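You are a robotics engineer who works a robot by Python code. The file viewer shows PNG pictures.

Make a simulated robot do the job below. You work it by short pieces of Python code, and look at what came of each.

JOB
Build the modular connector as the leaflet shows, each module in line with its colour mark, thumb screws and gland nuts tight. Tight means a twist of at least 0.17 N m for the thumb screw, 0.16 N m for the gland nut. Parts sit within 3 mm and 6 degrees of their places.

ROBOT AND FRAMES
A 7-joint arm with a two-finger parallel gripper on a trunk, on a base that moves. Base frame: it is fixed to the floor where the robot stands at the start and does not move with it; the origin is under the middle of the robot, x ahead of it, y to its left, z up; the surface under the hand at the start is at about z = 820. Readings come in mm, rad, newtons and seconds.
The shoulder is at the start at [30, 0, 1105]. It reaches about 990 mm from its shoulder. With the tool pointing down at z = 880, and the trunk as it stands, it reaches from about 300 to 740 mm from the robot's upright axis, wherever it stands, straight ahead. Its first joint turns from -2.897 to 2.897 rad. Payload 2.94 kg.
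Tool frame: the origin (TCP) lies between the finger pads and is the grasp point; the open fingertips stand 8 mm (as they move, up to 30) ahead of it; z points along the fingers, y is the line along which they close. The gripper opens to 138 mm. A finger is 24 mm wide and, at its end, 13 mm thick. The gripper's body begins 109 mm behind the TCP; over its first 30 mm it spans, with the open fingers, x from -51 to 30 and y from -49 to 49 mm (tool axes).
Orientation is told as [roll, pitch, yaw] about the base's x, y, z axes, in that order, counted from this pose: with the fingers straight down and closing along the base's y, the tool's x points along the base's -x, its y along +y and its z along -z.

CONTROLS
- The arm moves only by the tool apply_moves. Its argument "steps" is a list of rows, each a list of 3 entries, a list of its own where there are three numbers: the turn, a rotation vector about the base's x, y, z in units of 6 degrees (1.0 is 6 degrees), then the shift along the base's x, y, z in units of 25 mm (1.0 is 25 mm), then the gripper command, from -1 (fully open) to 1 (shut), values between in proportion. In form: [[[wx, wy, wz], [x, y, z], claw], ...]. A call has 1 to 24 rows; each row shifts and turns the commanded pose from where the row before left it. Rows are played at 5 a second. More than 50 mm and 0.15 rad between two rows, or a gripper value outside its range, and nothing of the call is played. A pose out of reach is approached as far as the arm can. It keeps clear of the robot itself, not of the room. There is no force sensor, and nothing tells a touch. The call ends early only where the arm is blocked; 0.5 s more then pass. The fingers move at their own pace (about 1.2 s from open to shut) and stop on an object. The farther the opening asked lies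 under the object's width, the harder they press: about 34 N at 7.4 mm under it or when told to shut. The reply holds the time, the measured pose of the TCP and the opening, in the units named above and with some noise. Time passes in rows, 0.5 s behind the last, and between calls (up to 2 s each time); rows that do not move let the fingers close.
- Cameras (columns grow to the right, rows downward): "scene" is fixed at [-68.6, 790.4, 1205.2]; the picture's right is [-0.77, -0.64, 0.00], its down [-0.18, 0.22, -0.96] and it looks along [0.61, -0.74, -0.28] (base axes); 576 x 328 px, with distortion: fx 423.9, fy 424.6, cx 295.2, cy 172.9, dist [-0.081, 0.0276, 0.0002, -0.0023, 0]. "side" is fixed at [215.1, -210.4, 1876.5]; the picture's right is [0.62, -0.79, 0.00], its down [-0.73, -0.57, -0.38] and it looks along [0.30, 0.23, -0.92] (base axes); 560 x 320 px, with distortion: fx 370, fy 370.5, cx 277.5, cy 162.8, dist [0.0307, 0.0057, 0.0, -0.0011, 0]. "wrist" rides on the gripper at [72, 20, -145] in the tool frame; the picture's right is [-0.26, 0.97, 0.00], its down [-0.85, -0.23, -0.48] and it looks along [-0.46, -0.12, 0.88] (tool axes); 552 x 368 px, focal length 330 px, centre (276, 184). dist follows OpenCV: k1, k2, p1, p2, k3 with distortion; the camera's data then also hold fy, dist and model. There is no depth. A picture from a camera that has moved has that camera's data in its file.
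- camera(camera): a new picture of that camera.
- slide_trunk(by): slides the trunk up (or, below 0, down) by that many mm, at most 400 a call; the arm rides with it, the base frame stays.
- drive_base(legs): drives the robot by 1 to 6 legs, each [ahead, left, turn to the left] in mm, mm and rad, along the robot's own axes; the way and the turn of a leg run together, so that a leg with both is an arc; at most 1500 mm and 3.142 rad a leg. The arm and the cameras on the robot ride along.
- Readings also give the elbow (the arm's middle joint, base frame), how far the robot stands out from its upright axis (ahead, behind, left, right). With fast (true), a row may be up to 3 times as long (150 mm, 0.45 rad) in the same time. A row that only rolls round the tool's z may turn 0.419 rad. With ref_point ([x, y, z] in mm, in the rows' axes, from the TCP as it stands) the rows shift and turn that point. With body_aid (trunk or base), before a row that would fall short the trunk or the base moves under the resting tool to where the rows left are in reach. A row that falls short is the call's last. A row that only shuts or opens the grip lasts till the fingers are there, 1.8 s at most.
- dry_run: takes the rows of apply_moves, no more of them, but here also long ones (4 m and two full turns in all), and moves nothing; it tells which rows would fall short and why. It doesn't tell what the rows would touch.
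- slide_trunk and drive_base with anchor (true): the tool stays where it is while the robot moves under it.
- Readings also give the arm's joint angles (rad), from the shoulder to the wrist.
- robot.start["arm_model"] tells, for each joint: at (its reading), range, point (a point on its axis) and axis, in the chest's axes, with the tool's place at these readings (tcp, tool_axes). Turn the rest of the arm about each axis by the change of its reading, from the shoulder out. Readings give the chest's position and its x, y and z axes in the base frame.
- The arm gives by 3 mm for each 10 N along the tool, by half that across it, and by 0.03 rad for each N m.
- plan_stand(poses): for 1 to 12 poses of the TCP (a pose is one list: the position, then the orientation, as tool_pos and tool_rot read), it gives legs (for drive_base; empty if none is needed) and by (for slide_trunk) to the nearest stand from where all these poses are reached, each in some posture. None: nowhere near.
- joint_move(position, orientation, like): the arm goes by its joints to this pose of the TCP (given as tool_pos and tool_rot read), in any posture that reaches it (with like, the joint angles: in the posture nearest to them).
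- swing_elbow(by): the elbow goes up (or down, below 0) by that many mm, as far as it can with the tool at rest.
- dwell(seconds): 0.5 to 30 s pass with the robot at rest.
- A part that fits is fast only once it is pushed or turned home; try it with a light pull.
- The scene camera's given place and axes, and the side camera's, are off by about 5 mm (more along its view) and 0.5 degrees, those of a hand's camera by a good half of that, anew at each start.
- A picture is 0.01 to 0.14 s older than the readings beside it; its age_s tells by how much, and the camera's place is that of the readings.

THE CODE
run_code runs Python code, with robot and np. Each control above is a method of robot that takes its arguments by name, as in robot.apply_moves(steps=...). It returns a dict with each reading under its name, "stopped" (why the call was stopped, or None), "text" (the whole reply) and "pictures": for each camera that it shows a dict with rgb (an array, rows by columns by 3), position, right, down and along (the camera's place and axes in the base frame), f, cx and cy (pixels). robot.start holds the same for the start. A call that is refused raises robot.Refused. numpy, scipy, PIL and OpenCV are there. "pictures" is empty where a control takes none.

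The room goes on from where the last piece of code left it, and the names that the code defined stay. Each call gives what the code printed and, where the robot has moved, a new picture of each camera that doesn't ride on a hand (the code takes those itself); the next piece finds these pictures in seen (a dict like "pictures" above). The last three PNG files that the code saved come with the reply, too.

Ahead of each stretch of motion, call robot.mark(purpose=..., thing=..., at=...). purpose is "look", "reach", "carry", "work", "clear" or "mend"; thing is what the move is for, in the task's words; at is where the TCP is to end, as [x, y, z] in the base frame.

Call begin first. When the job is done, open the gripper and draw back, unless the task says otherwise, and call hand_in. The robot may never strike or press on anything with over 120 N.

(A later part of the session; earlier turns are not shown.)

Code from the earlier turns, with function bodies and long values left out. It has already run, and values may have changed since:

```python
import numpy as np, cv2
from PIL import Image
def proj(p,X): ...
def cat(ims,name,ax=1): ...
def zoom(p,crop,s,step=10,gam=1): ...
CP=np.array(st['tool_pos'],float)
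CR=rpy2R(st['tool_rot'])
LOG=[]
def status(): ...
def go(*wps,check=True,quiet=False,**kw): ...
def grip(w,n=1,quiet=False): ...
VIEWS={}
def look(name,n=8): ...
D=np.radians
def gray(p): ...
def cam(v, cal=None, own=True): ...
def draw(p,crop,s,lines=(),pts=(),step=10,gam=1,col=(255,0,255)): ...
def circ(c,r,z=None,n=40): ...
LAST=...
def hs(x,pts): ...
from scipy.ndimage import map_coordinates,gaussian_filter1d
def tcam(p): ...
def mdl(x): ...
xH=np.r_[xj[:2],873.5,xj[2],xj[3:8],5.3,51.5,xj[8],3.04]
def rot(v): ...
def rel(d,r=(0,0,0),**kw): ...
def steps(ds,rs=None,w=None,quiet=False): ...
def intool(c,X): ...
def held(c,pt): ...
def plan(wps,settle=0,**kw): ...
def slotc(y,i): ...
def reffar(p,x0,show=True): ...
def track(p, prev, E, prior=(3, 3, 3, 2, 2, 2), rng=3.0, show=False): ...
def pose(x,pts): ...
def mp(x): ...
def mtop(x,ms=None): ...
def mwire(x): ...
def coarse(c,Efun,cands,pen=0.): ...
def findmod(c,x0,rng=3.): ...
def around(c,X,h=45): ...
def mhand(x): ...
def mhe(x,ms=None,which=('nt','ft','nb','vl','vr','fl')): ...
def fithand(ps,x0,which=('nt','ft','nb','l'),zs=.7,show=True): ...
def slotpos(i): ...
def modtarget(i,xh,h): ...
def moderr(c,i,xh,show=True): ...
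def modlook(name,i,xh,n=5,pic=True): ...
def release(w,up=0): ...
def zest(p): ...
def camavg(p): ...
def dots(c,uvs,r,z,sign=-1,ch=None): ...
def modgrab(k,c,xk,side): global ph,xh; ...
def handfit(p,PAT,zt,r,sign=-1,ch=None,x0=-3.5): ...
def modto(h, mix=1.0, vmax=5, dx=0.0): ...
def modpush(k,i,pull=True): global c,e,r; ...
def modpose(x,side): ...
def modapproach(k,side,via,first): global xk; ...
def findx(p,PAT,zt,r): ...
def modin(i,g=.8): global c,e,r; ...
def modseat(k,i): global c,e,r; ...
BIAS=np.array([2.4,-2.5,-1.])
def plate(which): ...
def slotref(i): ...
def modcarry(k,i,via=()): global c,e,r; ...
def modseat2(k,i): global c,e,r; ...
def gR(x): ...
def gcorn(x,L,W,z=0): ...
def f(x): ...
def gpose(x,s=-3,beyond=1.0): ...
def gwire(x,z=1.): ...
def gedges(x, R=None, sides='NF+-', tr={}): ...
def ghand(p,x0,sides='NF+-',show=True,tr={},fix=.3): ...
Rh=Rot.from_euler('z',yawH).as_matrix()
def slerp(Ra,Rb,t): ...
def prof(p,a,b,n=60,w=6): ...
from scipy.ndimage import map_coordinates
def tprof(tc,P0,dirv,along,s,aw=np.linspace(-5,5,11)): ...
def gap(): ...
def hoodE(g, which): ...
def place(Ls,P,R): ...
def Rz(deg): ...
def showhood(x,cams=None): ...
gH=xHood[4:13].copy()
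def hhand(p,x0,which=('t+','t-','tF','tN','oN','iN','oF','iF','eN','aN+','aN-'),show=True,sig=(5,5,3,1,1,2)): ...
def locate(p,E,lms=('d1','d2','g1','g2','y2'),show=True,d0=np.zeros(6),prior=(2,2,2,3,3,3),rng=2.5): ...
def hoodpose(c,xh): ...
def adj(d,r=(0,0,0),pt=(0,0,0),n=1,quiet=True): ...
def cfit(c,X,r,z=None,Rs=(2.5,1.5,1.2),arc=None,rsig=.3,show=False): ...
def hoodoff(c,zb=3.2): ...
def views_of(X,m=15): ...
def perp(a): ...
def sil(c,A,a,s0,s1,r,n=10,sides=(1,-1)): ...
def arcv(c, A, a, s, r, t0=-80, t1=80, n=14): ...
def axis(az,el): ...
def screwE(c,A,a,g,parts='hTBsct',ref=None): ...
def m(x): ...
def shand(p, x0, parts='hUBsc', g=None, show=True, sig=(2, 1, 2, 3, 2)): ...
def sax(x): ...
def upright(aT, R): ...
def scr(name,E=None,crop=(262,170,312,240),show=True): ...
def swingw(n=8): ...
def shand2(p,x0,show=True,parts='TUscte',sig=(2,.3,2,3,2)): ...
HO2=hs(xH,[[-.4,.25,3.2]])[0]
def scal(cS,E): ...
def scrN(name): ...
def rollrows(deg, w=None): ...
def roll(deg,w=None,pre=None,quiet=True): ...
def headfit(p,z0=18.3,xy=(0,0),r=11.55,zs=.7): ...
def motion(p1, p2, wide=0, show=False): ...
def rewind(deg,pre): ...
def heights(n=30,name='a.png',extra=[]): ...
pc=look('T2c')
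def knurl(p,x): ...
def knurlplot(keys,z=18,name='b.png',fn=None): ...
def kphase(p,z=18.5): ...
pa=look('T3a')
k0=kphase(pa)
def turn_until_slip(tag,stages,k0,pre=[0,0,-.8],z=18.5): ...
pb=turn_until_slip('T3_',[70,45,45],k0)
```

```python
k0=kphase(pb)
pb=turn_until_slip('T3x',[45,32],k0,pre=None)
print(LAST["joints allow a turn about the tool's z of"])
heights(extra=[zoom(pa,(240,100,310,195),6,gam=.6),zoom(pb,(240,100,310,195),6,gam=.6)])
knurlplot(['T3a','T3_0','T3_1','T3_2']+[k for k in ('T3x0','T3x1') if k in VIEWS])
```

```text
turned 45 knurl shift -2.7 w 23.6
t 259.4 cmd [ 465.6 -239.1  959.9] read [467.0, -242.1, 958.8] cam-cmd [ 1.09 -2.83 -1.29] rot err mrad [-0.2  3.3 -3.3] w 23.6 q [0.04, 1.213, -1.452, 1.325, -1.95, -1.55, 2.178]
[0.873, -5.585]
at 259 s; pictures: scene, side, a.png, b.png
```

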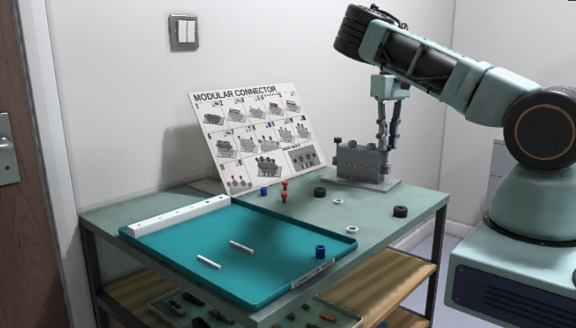

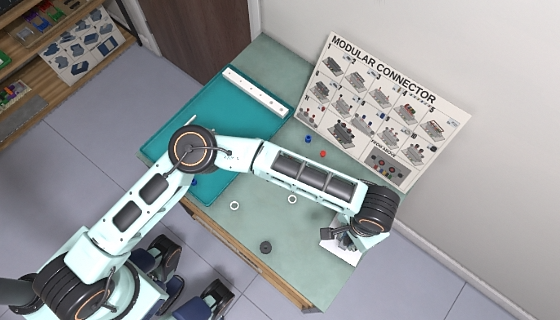

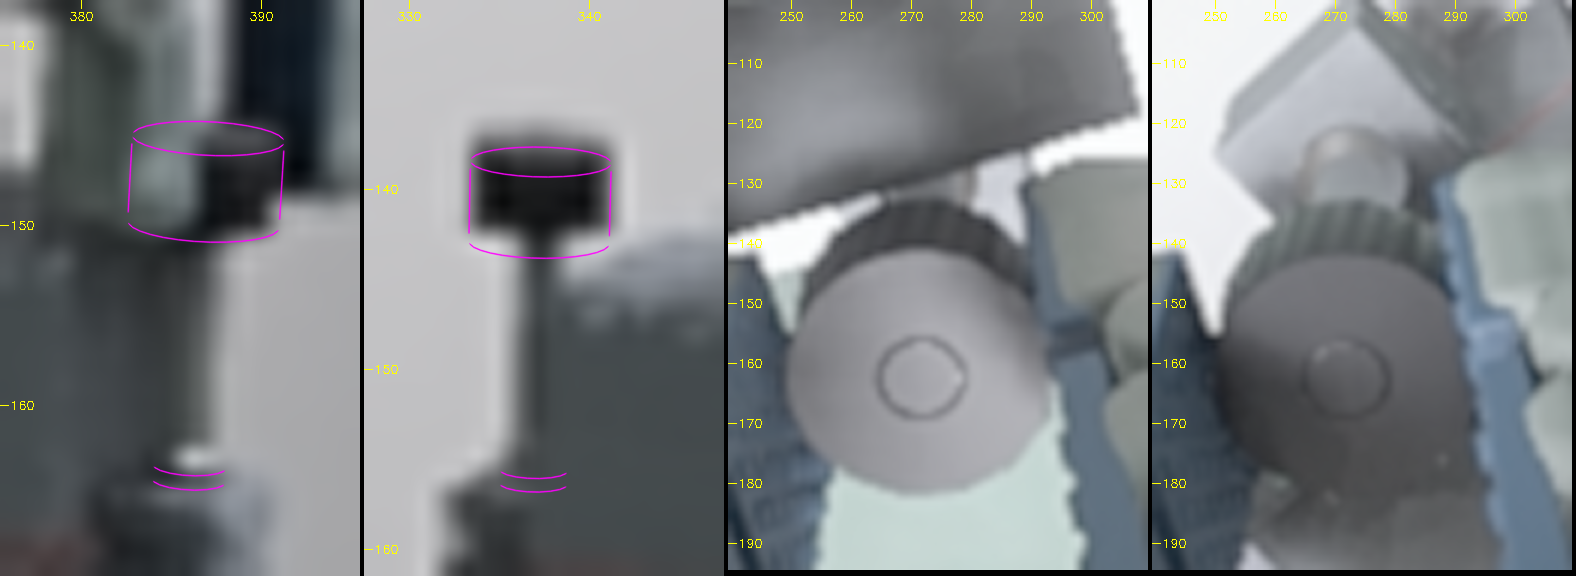

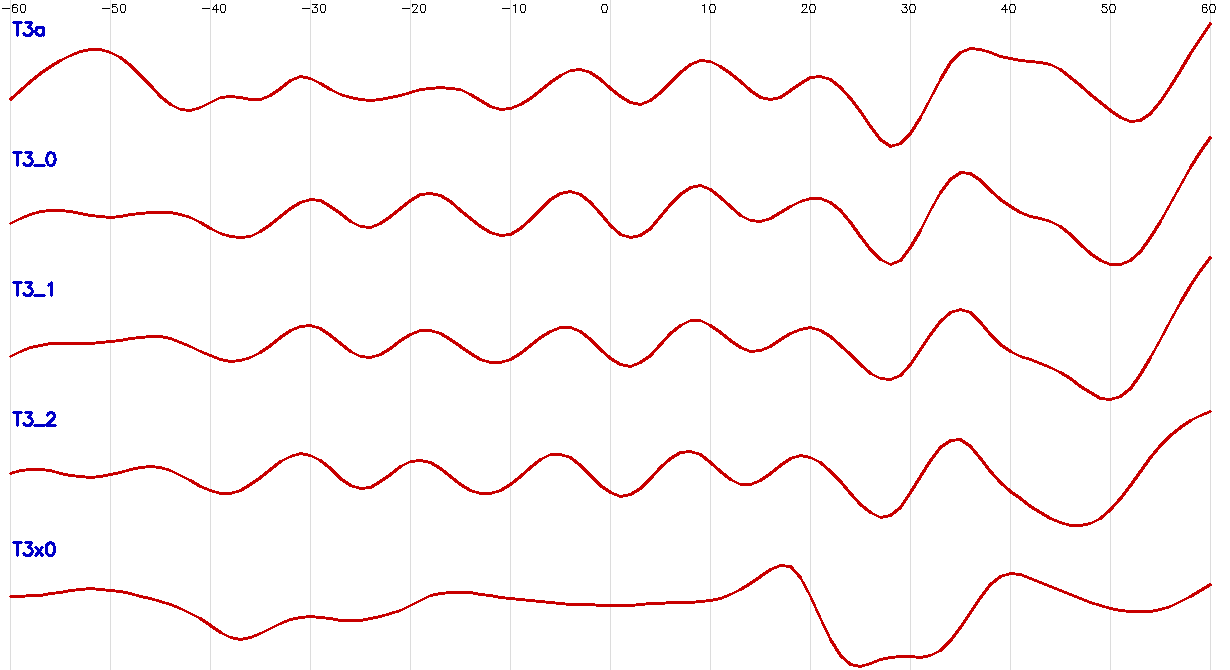

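```python
def hubfit(p,x0=(0,0,18.4)):
    # the little ring on the head's top
    tc=tcam(p);g=gray(p);best=None
    for a in np.arange(-2.5,2.6,.1):
        for b in np.arange(-2,2.1,.1):
            x=np.array(x0)+[a,b,0];v=[]
            for r in (3.0,3.75,4.5):
                uv=proj(tc,circ(x,r,n=24)[:-1]);v.append(map_coordinates(g,[uv[:,1],uv[:,0]],order=1))
            s=np.median((v[0]+v[2])/2-v[1])
            if best is None or s>best[0]: best=(s,x)
    return best[1]
def kphase(p,x):
    v=knurl(p,x);v=v/gaussian_filter1d(v,7)-1;t=np.arange(-60,61.);w=np.exp(-((t+2)/24)**4)
    f=(v*w*np.exp(-2j*np.pi*t/12.86)).sum();return -np.angle(f)/2/np.pi*12.86,abs(f)
def knurlplot(keys,name='b.png'):
    im=np.full((100*len(keys)+20,1230,3),255,np.uint8)
    for a in range(-60,61,10): cv2.line(im,(10+(a+60)*10,0),(10+(a+60)*10,im.shape[0]),(220,220,220),1);cv2.putText(im,str(a),((a+60)*10,12),0,.4,(0,0,0),1)
    for i,k in enumerate(keys):
        x=hubfit(VIEWS[k]);v=knurl(VIEWS[k],x);v=v/gaussian_filter1d(v,8)-1;v=np.clip(v/v[30:85].std(),-2.5,2.5);print(k,x.round(1),np.round(kphase(VIEWS[k],x),2))
        pts=np.c_[10+np.arange(121)*10,65+100*i-17*v].astype(np.int32);cv2.polylines(im,[pts],False,(200,0,0),2);cv2.putText(im,k,(12,35+100*i),0,.6,(0,0,200),2)
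    Image.fromarray(im).save(name)
knurlplot(['T3a','T3_0','T3_1','T3_2','T3x0'])
```

```text
T3a [ 0.1  0.3 18.4] [-4.53  1.13]
T3_0 [-0.4  0.2 18.4] [-5.97  1.68]
T3_1 [ 0.2  0.2 18.4] [-5.    1.43]
T3_2 [ 0.   0.2 18.4] [-5.75  1.45]
T3x0 [ 0.1  0.3 18.4] [-5.9   1.52]
at 259 s; pictures: b.png
```

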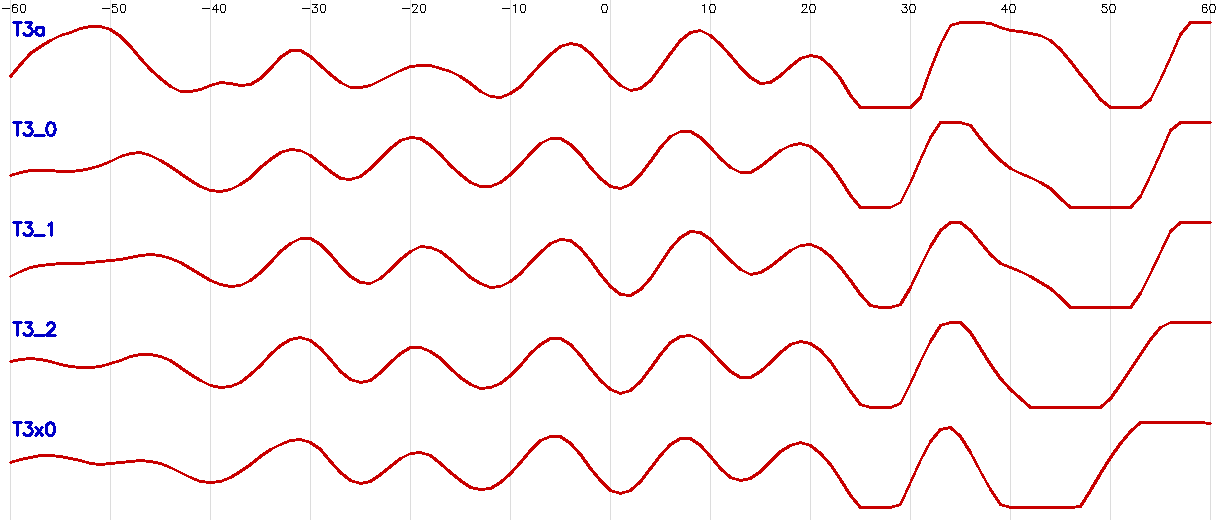

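```python
def turn_until_slip(tag,stages,k0,pre=[0,0,-.8],z=18.4):
    tot=0
    for i,s in enumerate(stages):
        roll(-s,pre=pre if i==0 else None);tot+=s
        p=look(tag+str(i));x=hubfit(p,(0,0,z));k,amp=kphase(p,x);dk=(k-k0+6.43)%12.86-6.43
        print('turned',tot,'knurl shift',round(dk,1),'amp',round(amp,2),'hub',x.round(1));status()
        if abs(dk)>2.5: break
    return p
pb=turn_until_slip('T3y',[40],-5.8,pre=None)
print(LAST["joints allow a turn about the tool's z of"])
heights(extra=[zoom(pb,(240,100,310,195),6,gam=.6)])
```

```text
turned 40 knurl shift -0.6 amp 1.67 hub [-0.2  0.2 18.4]
t 260.4 cmd [ 465.6 -239.1  959.9] read [467.1, -241.9, 958.7] cam-cmd [ 1.7  -2.51 -1.4 ] rot err mrad [ 0.1 -0.3 -1.2] w 23.6 q [0.033, 1.265, -1.524, 1.328, -1.878, -1.599, 2.857]
[0.175, -6.283]
at 260 s; pictures: scene, side, a.png
```

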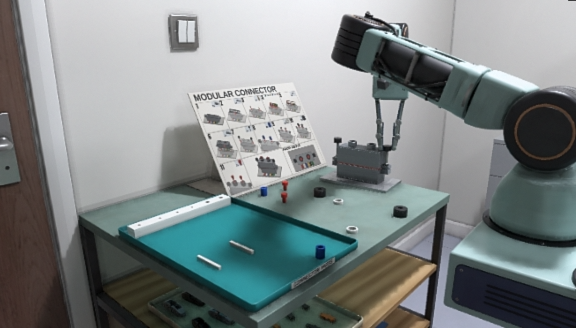

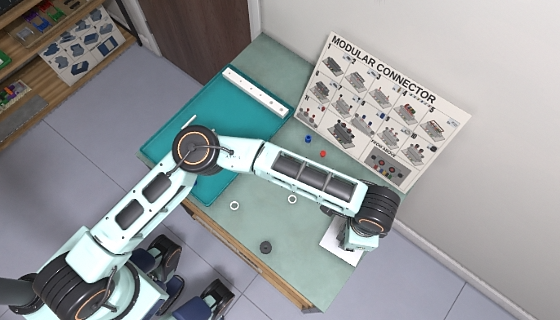

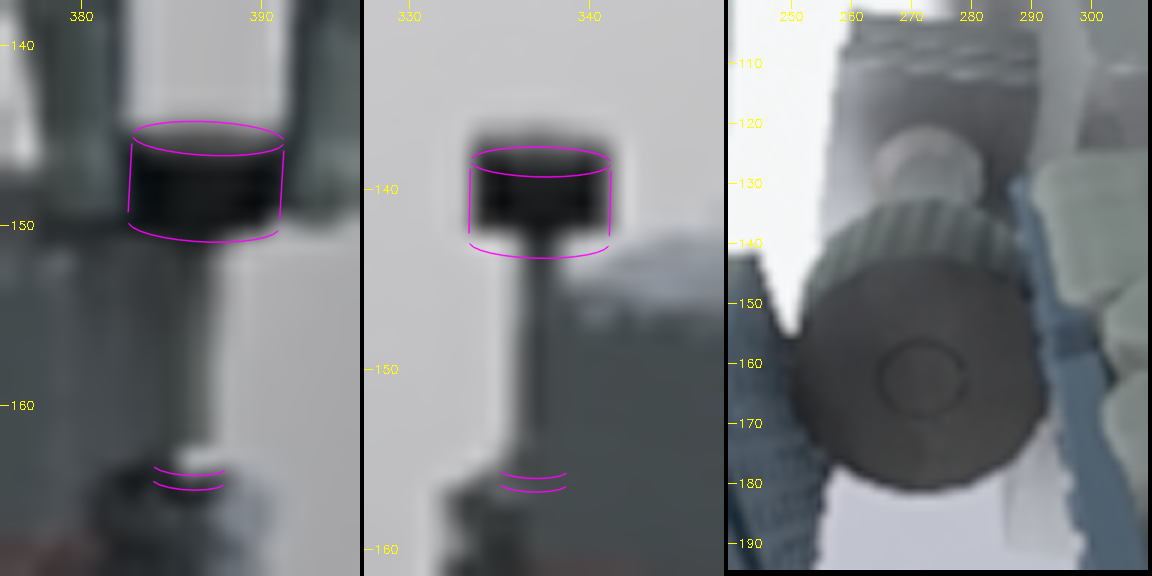

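```python
steps([[0,0,3.0]],quiet=True);status()
p1=look('T3p');print(hubfit(p1));motion(pb,p1)
grip(33,quiet=True);status()
p2=look('T3q');print(hubfit(p2,(0,0,20.5)));motion(p1,p2)
heights(extra=[zoom(p1,(240,100,310,195),6,gam=.6),zoom(p2,(240,100,310,195),6,gam=.6)])
```

```text
t 260.7 cmd [ 465.6 -239.1  962.9] read [467.1, -241.9, 958.7] cam-cmd [ 1.69 -2.53 -4.39] rot err mrad [-0.  -0.3 -1.6] w 23.6 q [0.031, 1.264, -1.524, 1.332, -1.88, -1.599, 2.855]
[-0.1  0.2 18.4]
moved [-0.01  0.    0.03] mm, turned [-0.68 -0.38 -1.13] mrad (base axes); n 6000 rms 0.88  twist ~ 0.038 Nm
t 261.3 cmd [ 465.6 -239.1  962.9] read [468.5, -242.3, 963.6] cam-cmd [ 0.14 -2.13 -0.17] rot err mrad [-2.   1.3 -1.8] w 32.7 q [0.035, 1.26, -1.527, 1.325, -1.883, -1.604, 2.859]
[ 1.3  0.2 20.5]
moved [ 0.31 -0.37  4.28] mm, turned [-0.84 -0.3   0.72] mrad (base axes); n 6000 rms 1.23  twist ~ -0.024 Nm
at 261 s; pictures: scene, side, a.png
```

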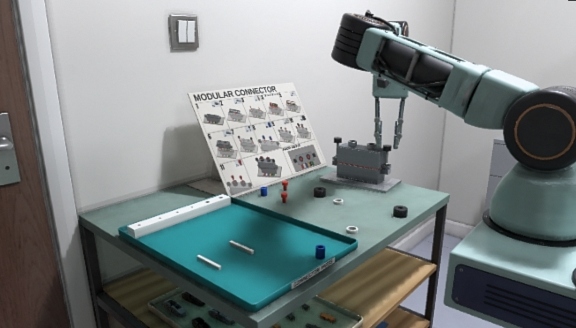

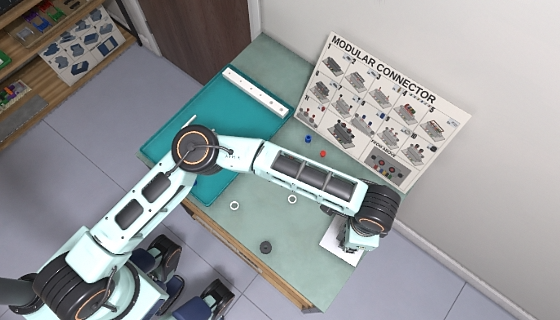

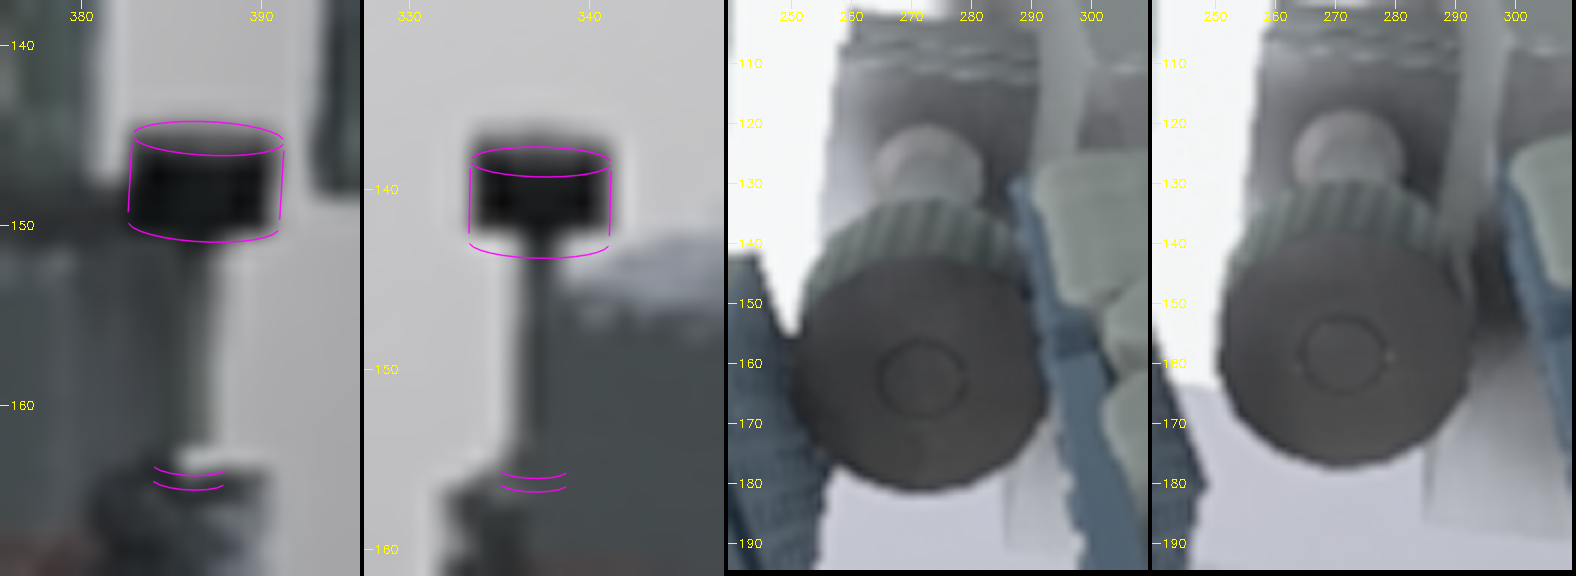

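```python
rewind(280,[0,0,-3.3])
grip(19,quiet=True)
pa=look('T4a');x=hubfit(pa);k0,amp=kphase(pa,x);print('start',k0,amp,x);status()
pb=turn_until_slip('T4_',[58,45,45,45,45],k0,pre=[0,0,-.5])
heights(extra=[zoom(pa,(240,100,310,195),6,gam=.6),zoom(pb,(240,100,310,195),6,gam=.6)])
```

```text
start 4.361829520899437 1.4207751181360428 [-0.7  0.1 18.4]
t 265.8 cmd [ 465.6 -239.1  959.6] read [467.4, -241.6, 957.6] cam-cmd [ 1.11 -0.38 -2.35] rot err mrad [-1.5  1.5  2.3] w 24.2 q [0.199, 0.88, -0.885, 1.328, -2.464, -1.244, -1.789]
turned 58 knurl shift -0.6 amp 1.57 hub [-0.5  0.2 18.4]
t 267.2 cmd [ 465.6 -239.1  959.1] read [468.1, -241.8, 958.0] cam-cmd [ 2.25 -2.17  0.08] rot err mrad [-0.4 -0.1  0.2] w 24.2 q [0.131, 0.962, -1.059, 1.33, -2.309, -1.314, -0.859]
turned 103 knurl shift -1.2 amp 1.82 hub [-0.8  0.1 18.4]
t 268.3 cmd [ 465.6 -239.1  959.1] read [467.6, -242.2, 957.9] cam-cmd [ 1.11 -3.21 -0.33] rot err mrad [ 0.4 -4.3 -2.6] w 24.2 q [0.087, 1.04, -1.197, 1.333, -2.18, -1.382, -0.131]
turned 148 knurl shift -0.7 amp 1.54 hub [-0.6  0.1 18.4]
t 269.4 cmd [ 465.6 -239.1  959.1] read [467.3, -241.9, 957.8] cam-cmd [ 2.39 -2.58 -1.7 ] rot err mrad [ 1.3 -5.2  4.1] w 24.2 q [0.065, 1.103, -1.293, 1.332, -2.091, -1.44, 0.611]
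turned 193 knurl shift -0.6 amp 1.59 hub [-0.5  0.1 18.4]
t 270.5 cmd [ 465.6 -239.1  959.1] read [467.0, -241.5, 957.7] cam-cmd [ 0.54 -1.86 -1.74] rot err mrad [-4.7 -0.3  0.3] w 24.2 q [0.044, 1.161, -1.379, 1.337, -2.016, -1.491, 1.374]
turned 238 knurl shift -0.4 amp 1.61 hub [-0.4  0.1 18.4]
t 271.6 cmd [ 465.6 -239.1  959.1] read [466.6, -240.9, 957.7] cam-cmd [ 0.79 -1.74 -0.26] rot err mrad [-3.3  3.2  6.9] w 24.2 q [0.035, 1.225, -1.464, 1.333, -1.934, -1.553, 2.129]
at 272 s; pictures: scene, side, a.png
```

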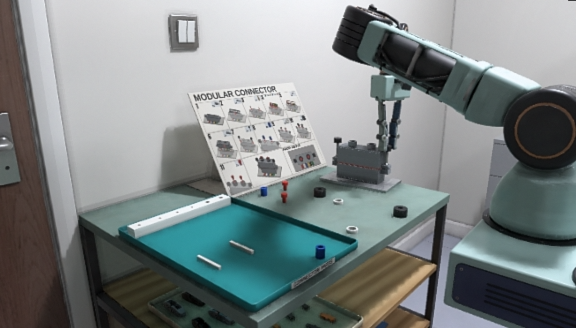

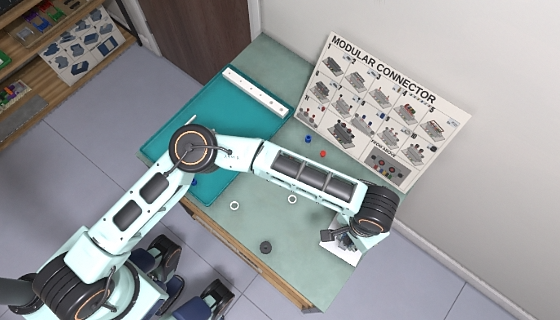

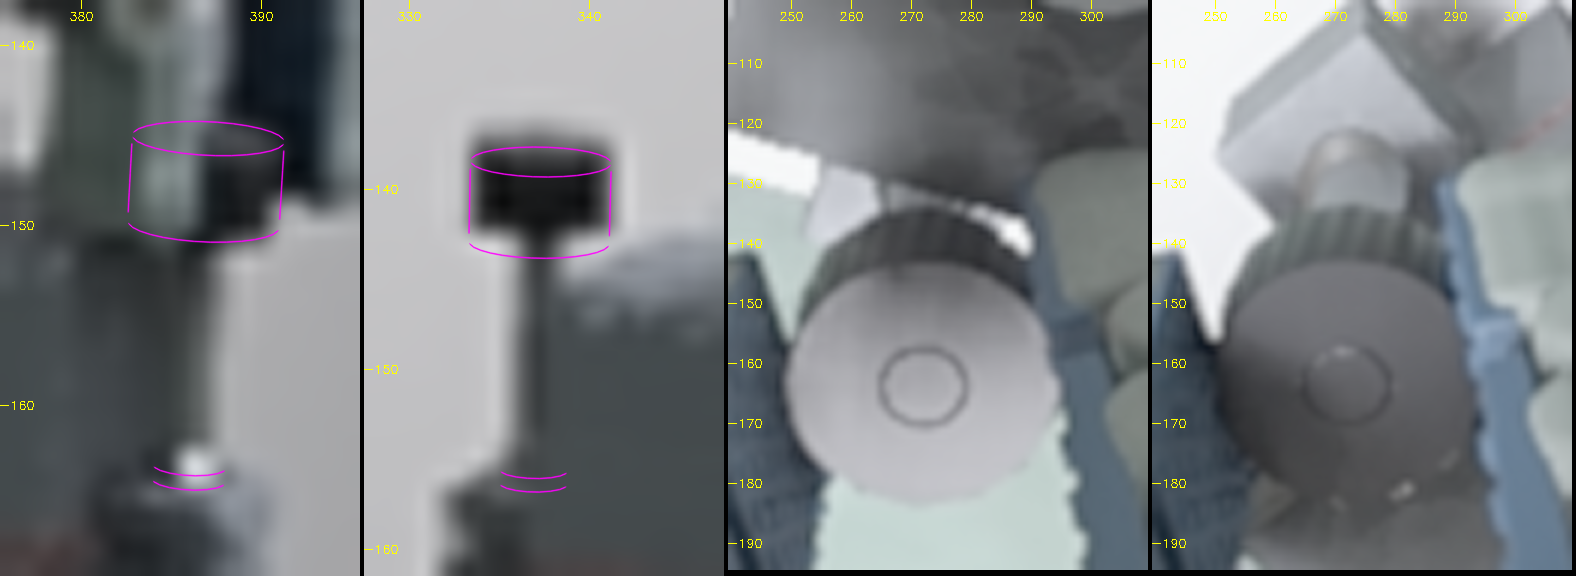

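```python
pb=turn_until_slip('T4x',[40],k0-.5,pre=None)
print(LAST["joints allow a turn about the tool's z of"])
heights(extra=[zoom(pb,(240,100,310,195),6,gam=.6)])
```

```text
turned 40 knurl shift -0.7 amp 1.77 hub [-0.5  0.2 18.4]
t 272.5 cmd [ 465.6 -239.1  959.1] read [467.0, -240.7, 957.6] cam-cmd [ 0.51 -2.83 -1.86] rot err mrad [ 2.5  4.2 -1.2] w 24.2 q [0.037, 1.262, -1.51, 1.326, -1.89, -1.592, 2.824]
[0.175, -6.283]
at 273 s; pictures: scene, side, a.png
```

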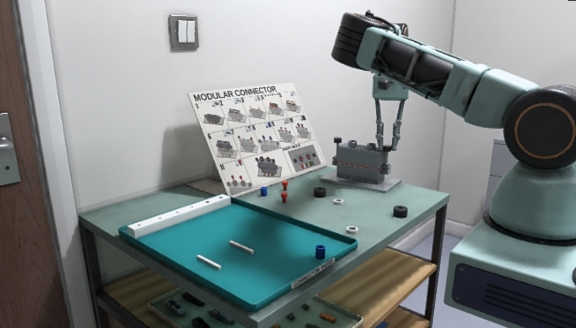

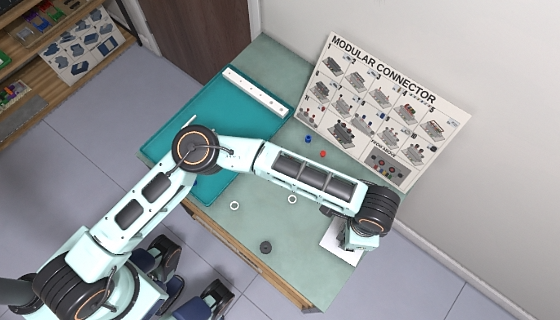

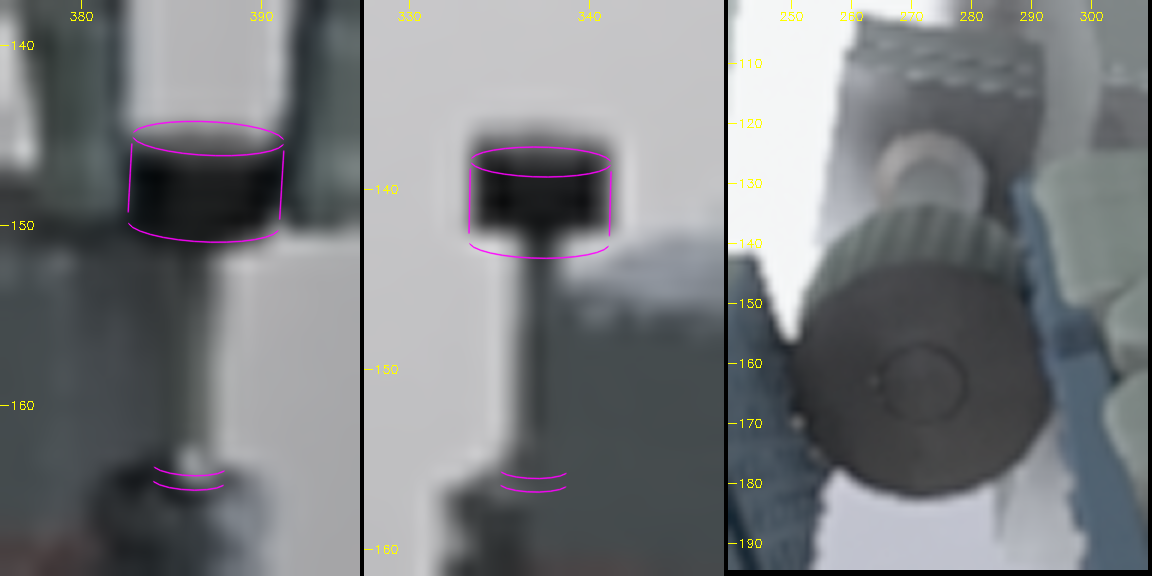

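```python
grip(33,quiet=True)
rewind(320,[0,0,.3])
grip(19,quiet=True)
pa=look('T5a');x=hubfit(pa);k0,amp=kphase(pa,x);print('start',k0,amp,x);status()
pb=turn_until_slip('T5_',[97,71,71,71],k0,pre=[0,0,-.8])
heights(extra=[zoom(pa,(240,100,310,195),6,gam=.6),zoom(pb,(240,100,310,195),6,gam=.6)])
```

```text
start 2.2642995352693234 1.6228749279414862 [ 1.   0.2 18.4]
t 277.9 cmd [ 465.6 -239.1  959.4] read [467.6, -242.3, 957.6] cam-cmd [-0.33 -3.69  0.03] rot err mrad [0.2 1.3 1.3] w 23.2 q [0.269, 0.829, -0.749, 1.328, -2.573, -1.203, -2.466]
turned 97 knurl shift -1.2 amp 1.68 hub [ 1.1  0.5 18.4]
t 279.7 cmd [ 465.6 -239.1  958.6] read [466.5, -242.5, 958.9] cam-cmd [ 1.63 -0.96  1.01] rot err mrad [ 0.4 -1.6  2.1] w 23.2 q [0.124, 0.969, -1.075, 1.333, -2.293, -1.319, -0.922]
turned 168 knurl shift 0.2 amp 1.64 hub [ 1.1  0.2 18.4]
t 281.0 cmd [ 465.6 -239.1  958.6] read [466.9, -242.2, 958.7] cam-cmd [ 1.6  -1.64 -1.04] rot err mrad [ 1.9 -1.4  1. ] w 23.2 q [0.072, 1.073, -1.25, 1.333, -2.135, -1.412, 0.25]
turned 239 knurl shift 0.4 amp 1.61 hub [ 1.2  0.2 18.4]
t 282.3 cmd [ 465.6 -239.1  958.6] read [468.2, -240.3, 957.1] cam-cmd [ 2.38 -2.41 -0.08] rot err mrad [-2.8 -3.2  2.6] w 23.2 q [0.042, 1.175, -1.4, 1.335, -1.991, -1.506, 1.433]
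turned 310 knurl shift -3.5 amp 1.62 hub [ 0.7  0.2 18.4]
t 283.6 cmd [ 465.6 -239.1  958.6] read [467.9, -240.6, 956.9] cam-cmd [ 1.91 -2.6  -1.12] rot err mrad [-1.9 -1.6 10. ] w 23.5 q [0.033, 1.258, -1.513, 1.33, -1.887, -1.588, 2.639]
at 284 s; pictures: scene, side, a.png
```

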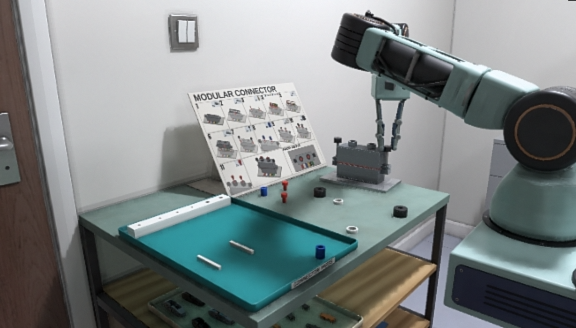

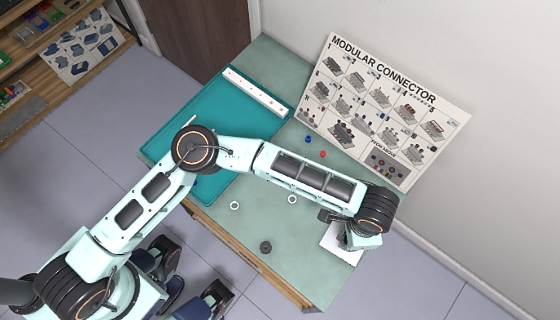

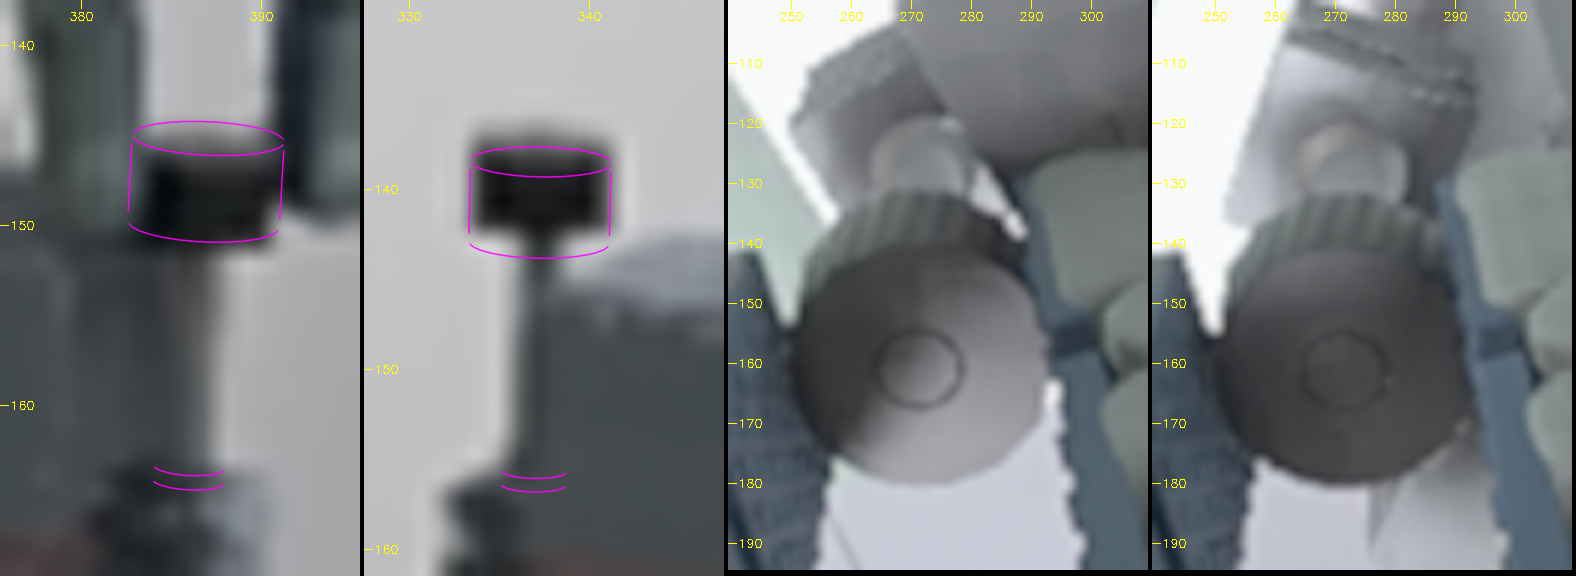

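```python
k1=kphase(pb,hubfit(pb))[0]
pb2=turn_until_slip('T5x',[11],k1,pre=None)
print(LAST["joints allow a turn about the tool's z of"])
knurlplot(['T5a','T5_2','T5_3','T5x0'])
```

```text
turned 11 knurl shift -6.2 amp 1.75 hub [ 0.6  0.3 18.4]
t 284.1 cmd [ 465.6 -239.1  958.6] read [467.9, -240.8, 956.9] cam-cmd [ 2.04 -3.02 -0.23] rot err mrad [-0.7 -1.   9.3] w 23.9 q [0.033, 1.267, -1.524, 1.332, -1.876, -1.597, 2.827]
[0.175, -6.283]
T5a [ 1.   0.2 18.4] [2.26 1.62]
T5_2 [ 1.2  0.2 18.4] [2.62 1.61]
T5_3 [ 0.7  0.2 18.4] [-1.23  1.62]
T5x0 [ 0.6  0.3 18.4] [5.39 1.75]
at 284 s; pictures: scene, side, b.png
```

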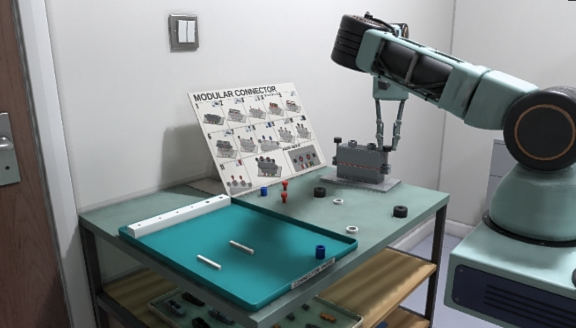

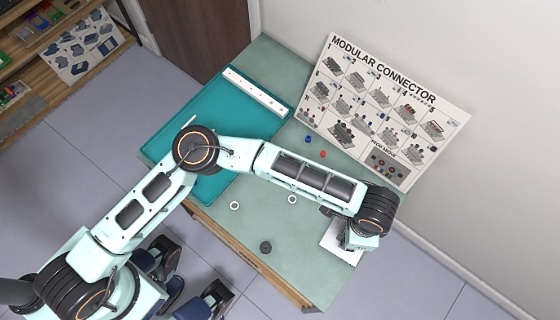

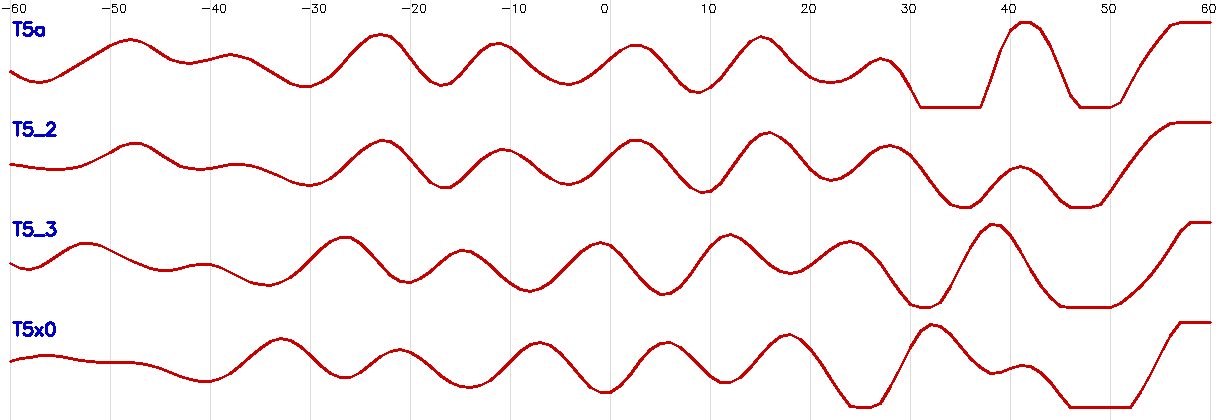

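```python
grip(33,quiet=True);status()
pc=look('T5c');d=motion(pb2,pc)
knurlplot(['T5_3','T5x0','T5c'])
print([round(l[6],1) for l in LOG[-8:]])
```

```text
t 285.0 cmd [ 465.6 -239.1  958.6] read [468.0, -240.7, 957.0] cam-cmd [ 0.49 -3.19 -1.85] rot err mrad [-0.4 -0.8  3.4] w 33.2 q [0.033, 1.267, -1.524, 1.33, -1.876, -1.599, 2.833]
moved [0.11 0.   0.04] mm, turned [ 0.18  0.28 -6.6 ] mrad (base axes); n 6000 rms 1.08  twist ~ 0.22 Nm
T5_3 [ 0.7  0.2 18.4] [-1.23  1.62]
T5x0 [ 0.6  0.3 18.4] [5.39 1.75]
T5c [ 0.8  0.1 18.4] [6.4  1.63]
[33.4, 23.2, 23.2, 23.2, 23.2, 23.5, 23.9, 33.2]
at 285 s; pictures: scene, side, b.png
```

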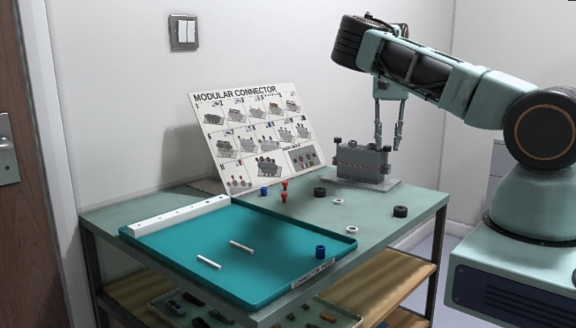

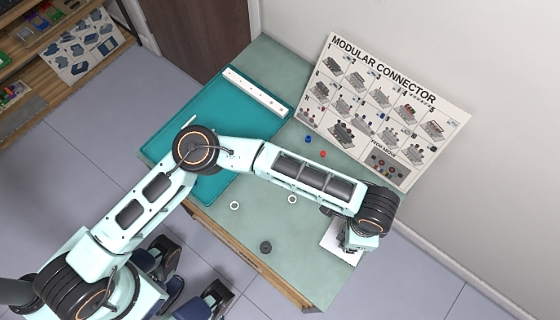

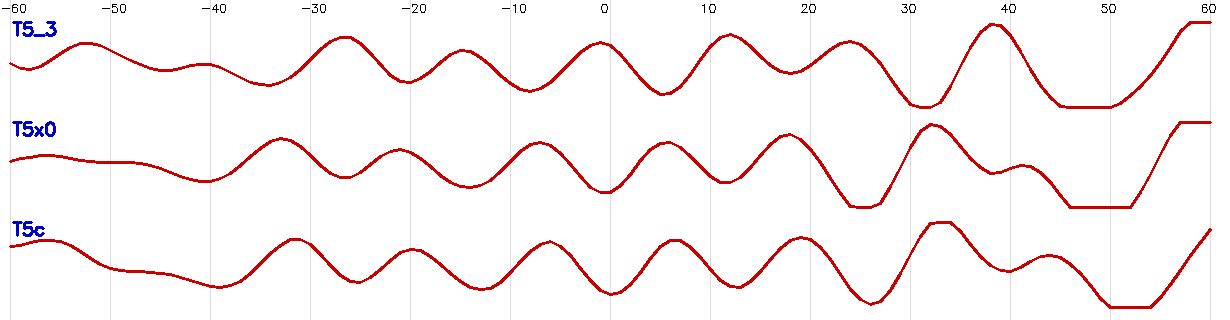

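```python
roll(36)
grip(16.5,quiet=True)
pa=look('T6a');x=hubfit(pa);k0,amp=kphase(pa,x);print('start',k0,amp,x);status()
roll(-24);status()
pb=look('T6b');print(kphase(pb,hubfit(pb)))
grip(33,quiet=True);status()
pc=look('T6c');d=motion(pb,pc)
knurlplot(['T5c','T6a','T6b','T6c'])
```

```text
start 3.4936117640939117 1.7322824208665508 [ 0.8  0.3 18.4]
t 287.1 cmd [ 465.6 -239.1  958.6] read [468.2, -242.5, 958.7] cam-cmd [ 2.25 -2.37 -0.78] rot err mrad [ 2.2 -2.1  3.6] w 23.2 q [0.037, 1.239, -1.482, 1.333, -1.911, -1.567, 2.213]
t 287.9 cmd [ 465.6 -239.1  958.6] read [468.2, -242.6, 958.6] cam-cmd [ 1.96 -3.49 -0.94] rot err mrad [-0.9  0.  10. ] w 23.4 q [0.033, 1.258, -1.508, 1.333, -1.887, -1.585, 2.618]
(1.5554257795378907, 1.760264631686808)
t 288.5 cmd [ 465.6 -239.1  958.6] read [468.2, -242.6, 958.6] cam-cmd [ 1.55 -2.17 -1.08] rot err mrad [ 2.  -1.6  3.6] w 32.6 q [0.035, 1.258, -1.508, 1.333, -1.887, -1.587, 2.623]
moved [-0.12 -0.07 -0.04] mm, turned [ 0.65  0.16 -4.53] mrad (base axes); n 6000 rms 0.93  twist ~ 0.151 Nm
T5c [ 0.8  0.1 18.4] [6.4  1.63]
T6a [ 0.8  0.3 18.4] [3.49 1.73]
T6b [ 0.8  0.2 18.4] [1.56 1.76]
T6c [ 0.8  0.2 18.4] [1.7 1.7]
at 289 s; pictures: scene, side, b.png
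```

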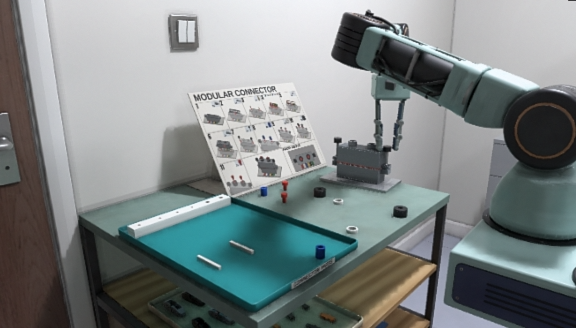

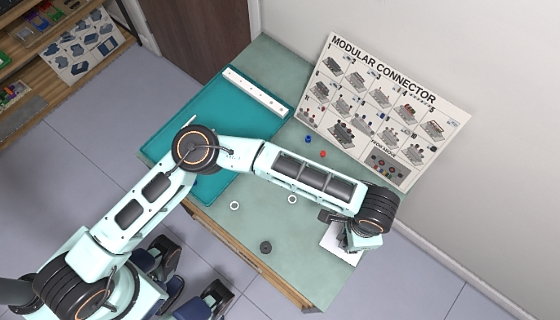

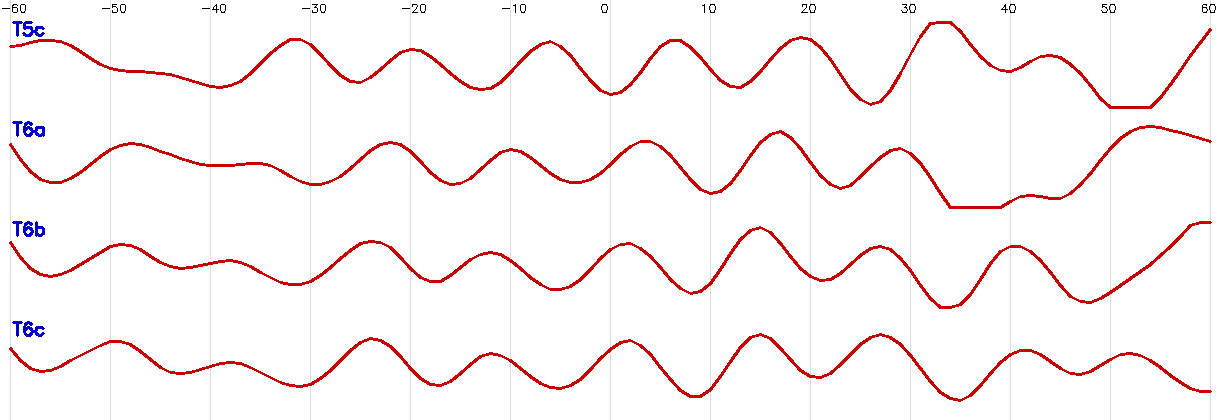

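```python
robot.mark(purpose='reach',thing='thumb screw',at=[float(v) for v in hs(xH,[[78,0,88.]])[0]-BIAS])
rel([8,1,28],vmax=25)
r=robot.drive_base(legs=[[0,-165,0]],anchor=True);LAST=r;print(r['text'])
pc=look('B1');print('camera-derived tool',pc['tp'],'old cmd',CP)
cat([draw(cam(pc),(0,0,552,368),2,lines=place(hoodE(gH,['t+','t-','tN','tF','oN','oF']),HO2,Rh)+plate(['N','+']))],'a.png')
```

```text
t 289.4 cmd [ 473.6 -238.1  986.6] read [475.9, -239.1, 986.0] cam-cmd [ 1.27 -1.03 -0.24] rot err mrad [-0.3 -1.1  3.4] w 32.6 q [0.044, 1.227, -1.527, 1.272, -1.913, -1.63, 2.663]
clock: 293.2
tool_pos: [476.1, -235.5, 985.6]
tool_rot: [0.001, -0.002, -0.839]
width: 32.6
joint angles: [-0.431, 1.208, -1.646, 1.676, -1.937, -1.602, 2.719]
elbow: [338.5, 86.6, 1232.2]
trunk travel left (down, up): [-324.0, 130.0]
robot x, y, heading: [-11.4, -24.2, -0.003]
stands out: [541.0, 283.0, 283.0, 283.0]
chest position: [-10.7, -22.0, 1104.4]
chest axes: [[1.0, 0.0024, -0.0001], [-0.0024, 1.0, -0.0002], [0.0001, 0.0002, 1.0]]
camera-derived tool [ 474.8910565  -235.36848373  985.63602151] old cmd [ 473.59829891 -238.10447667  986.6       ]
at 293 s; pictures: scene, side, a.png
```

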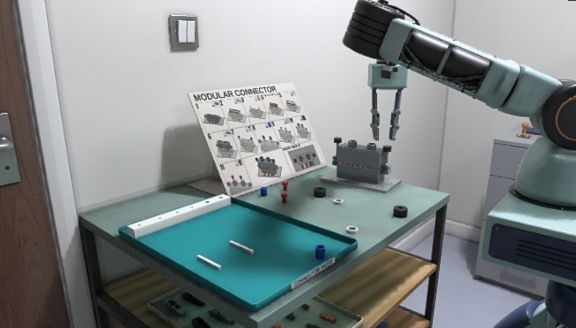

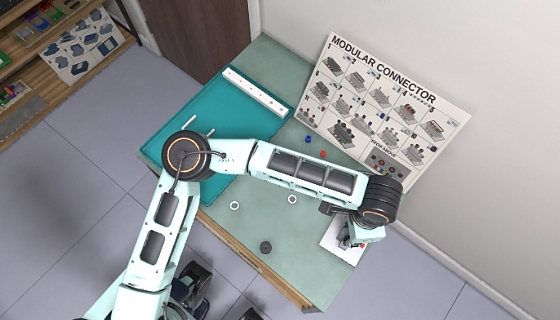

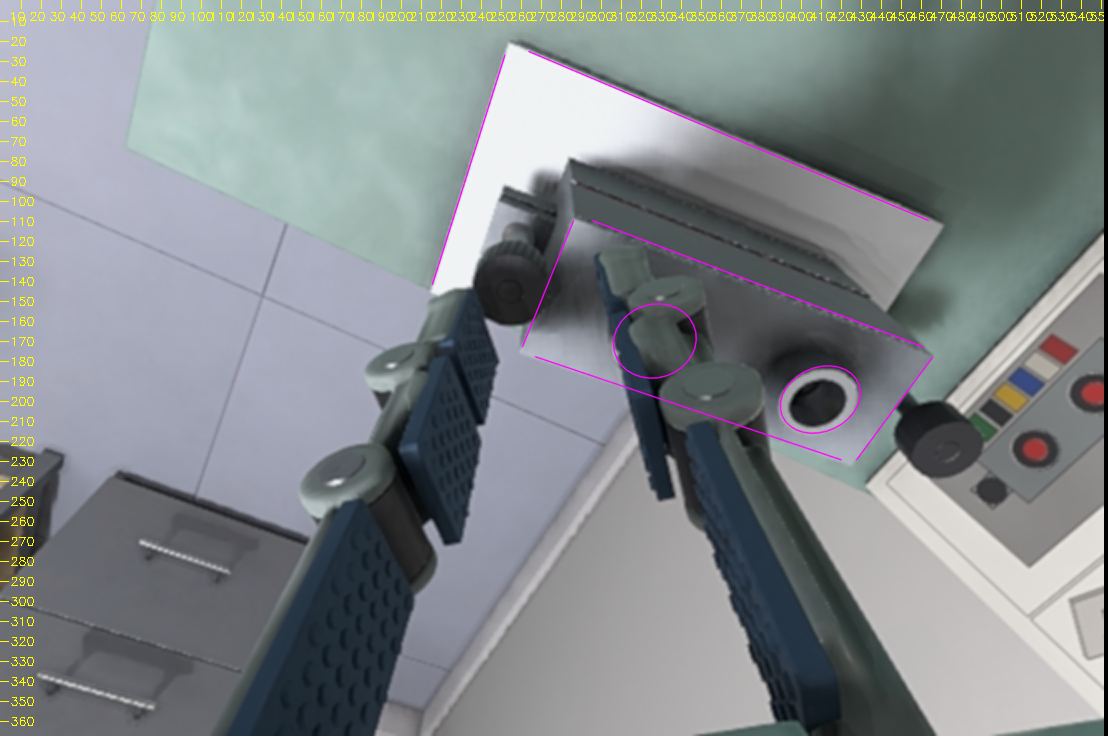

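```python
CP=np.array([475.4,-235.5,985.6])-BIAS
AF=hs(xH,[[77.8,0,0]])[0]
Pf=np.r_[AF[:2],982.]-BIAS
R_=rot((0,0,38))@CR
go((Pf,R_,33),quiet=True)
print(LAST["joints allow a turn about the tool's z of"])
room=-np.degrees(LAST["joints allow a turn about the tool's z of"][1])
roll(min(room-20,275));status();print(LAST["joints allow a turn about the tool's z of"])
p=look('U0');c=cam(p)
zT=intool(c,hs(xH,[[77.8,0,68.2]])[0]);print(zT)
x=hubfit(p,zT);print(x)
cat([draw(c,(130,0,430,260),3.6,lines=place(hoodE(gH,['t+','t-','tN','tF','oN','oF']),HO2,Rh)+plate(['F','+','-'])+[held(c,np.zeros(3))+circ(x,11.8)@c['tR'].T],gam=.8)],'a.png')
```

```text
[0.524, -5.76]
t 297.9 cmd [ 619.3 -223.6  983. ] read [622.4, -226.6, 981.2] cam-cmd [ 1.57 -0.84 -1.14] rot err mrad [-2.8 -1.4  5.1] w 32.6 q [-0.084, 1.0, -0.932, 1.025, -2.391, -1.417, -2.162]
[5.236, -0.873]
[-1.47338102  0.90270907 40.16770092]
[-1.17338102  0.70270907 40.16770092]
at 298 s; pictures: scene, side, a.png
```

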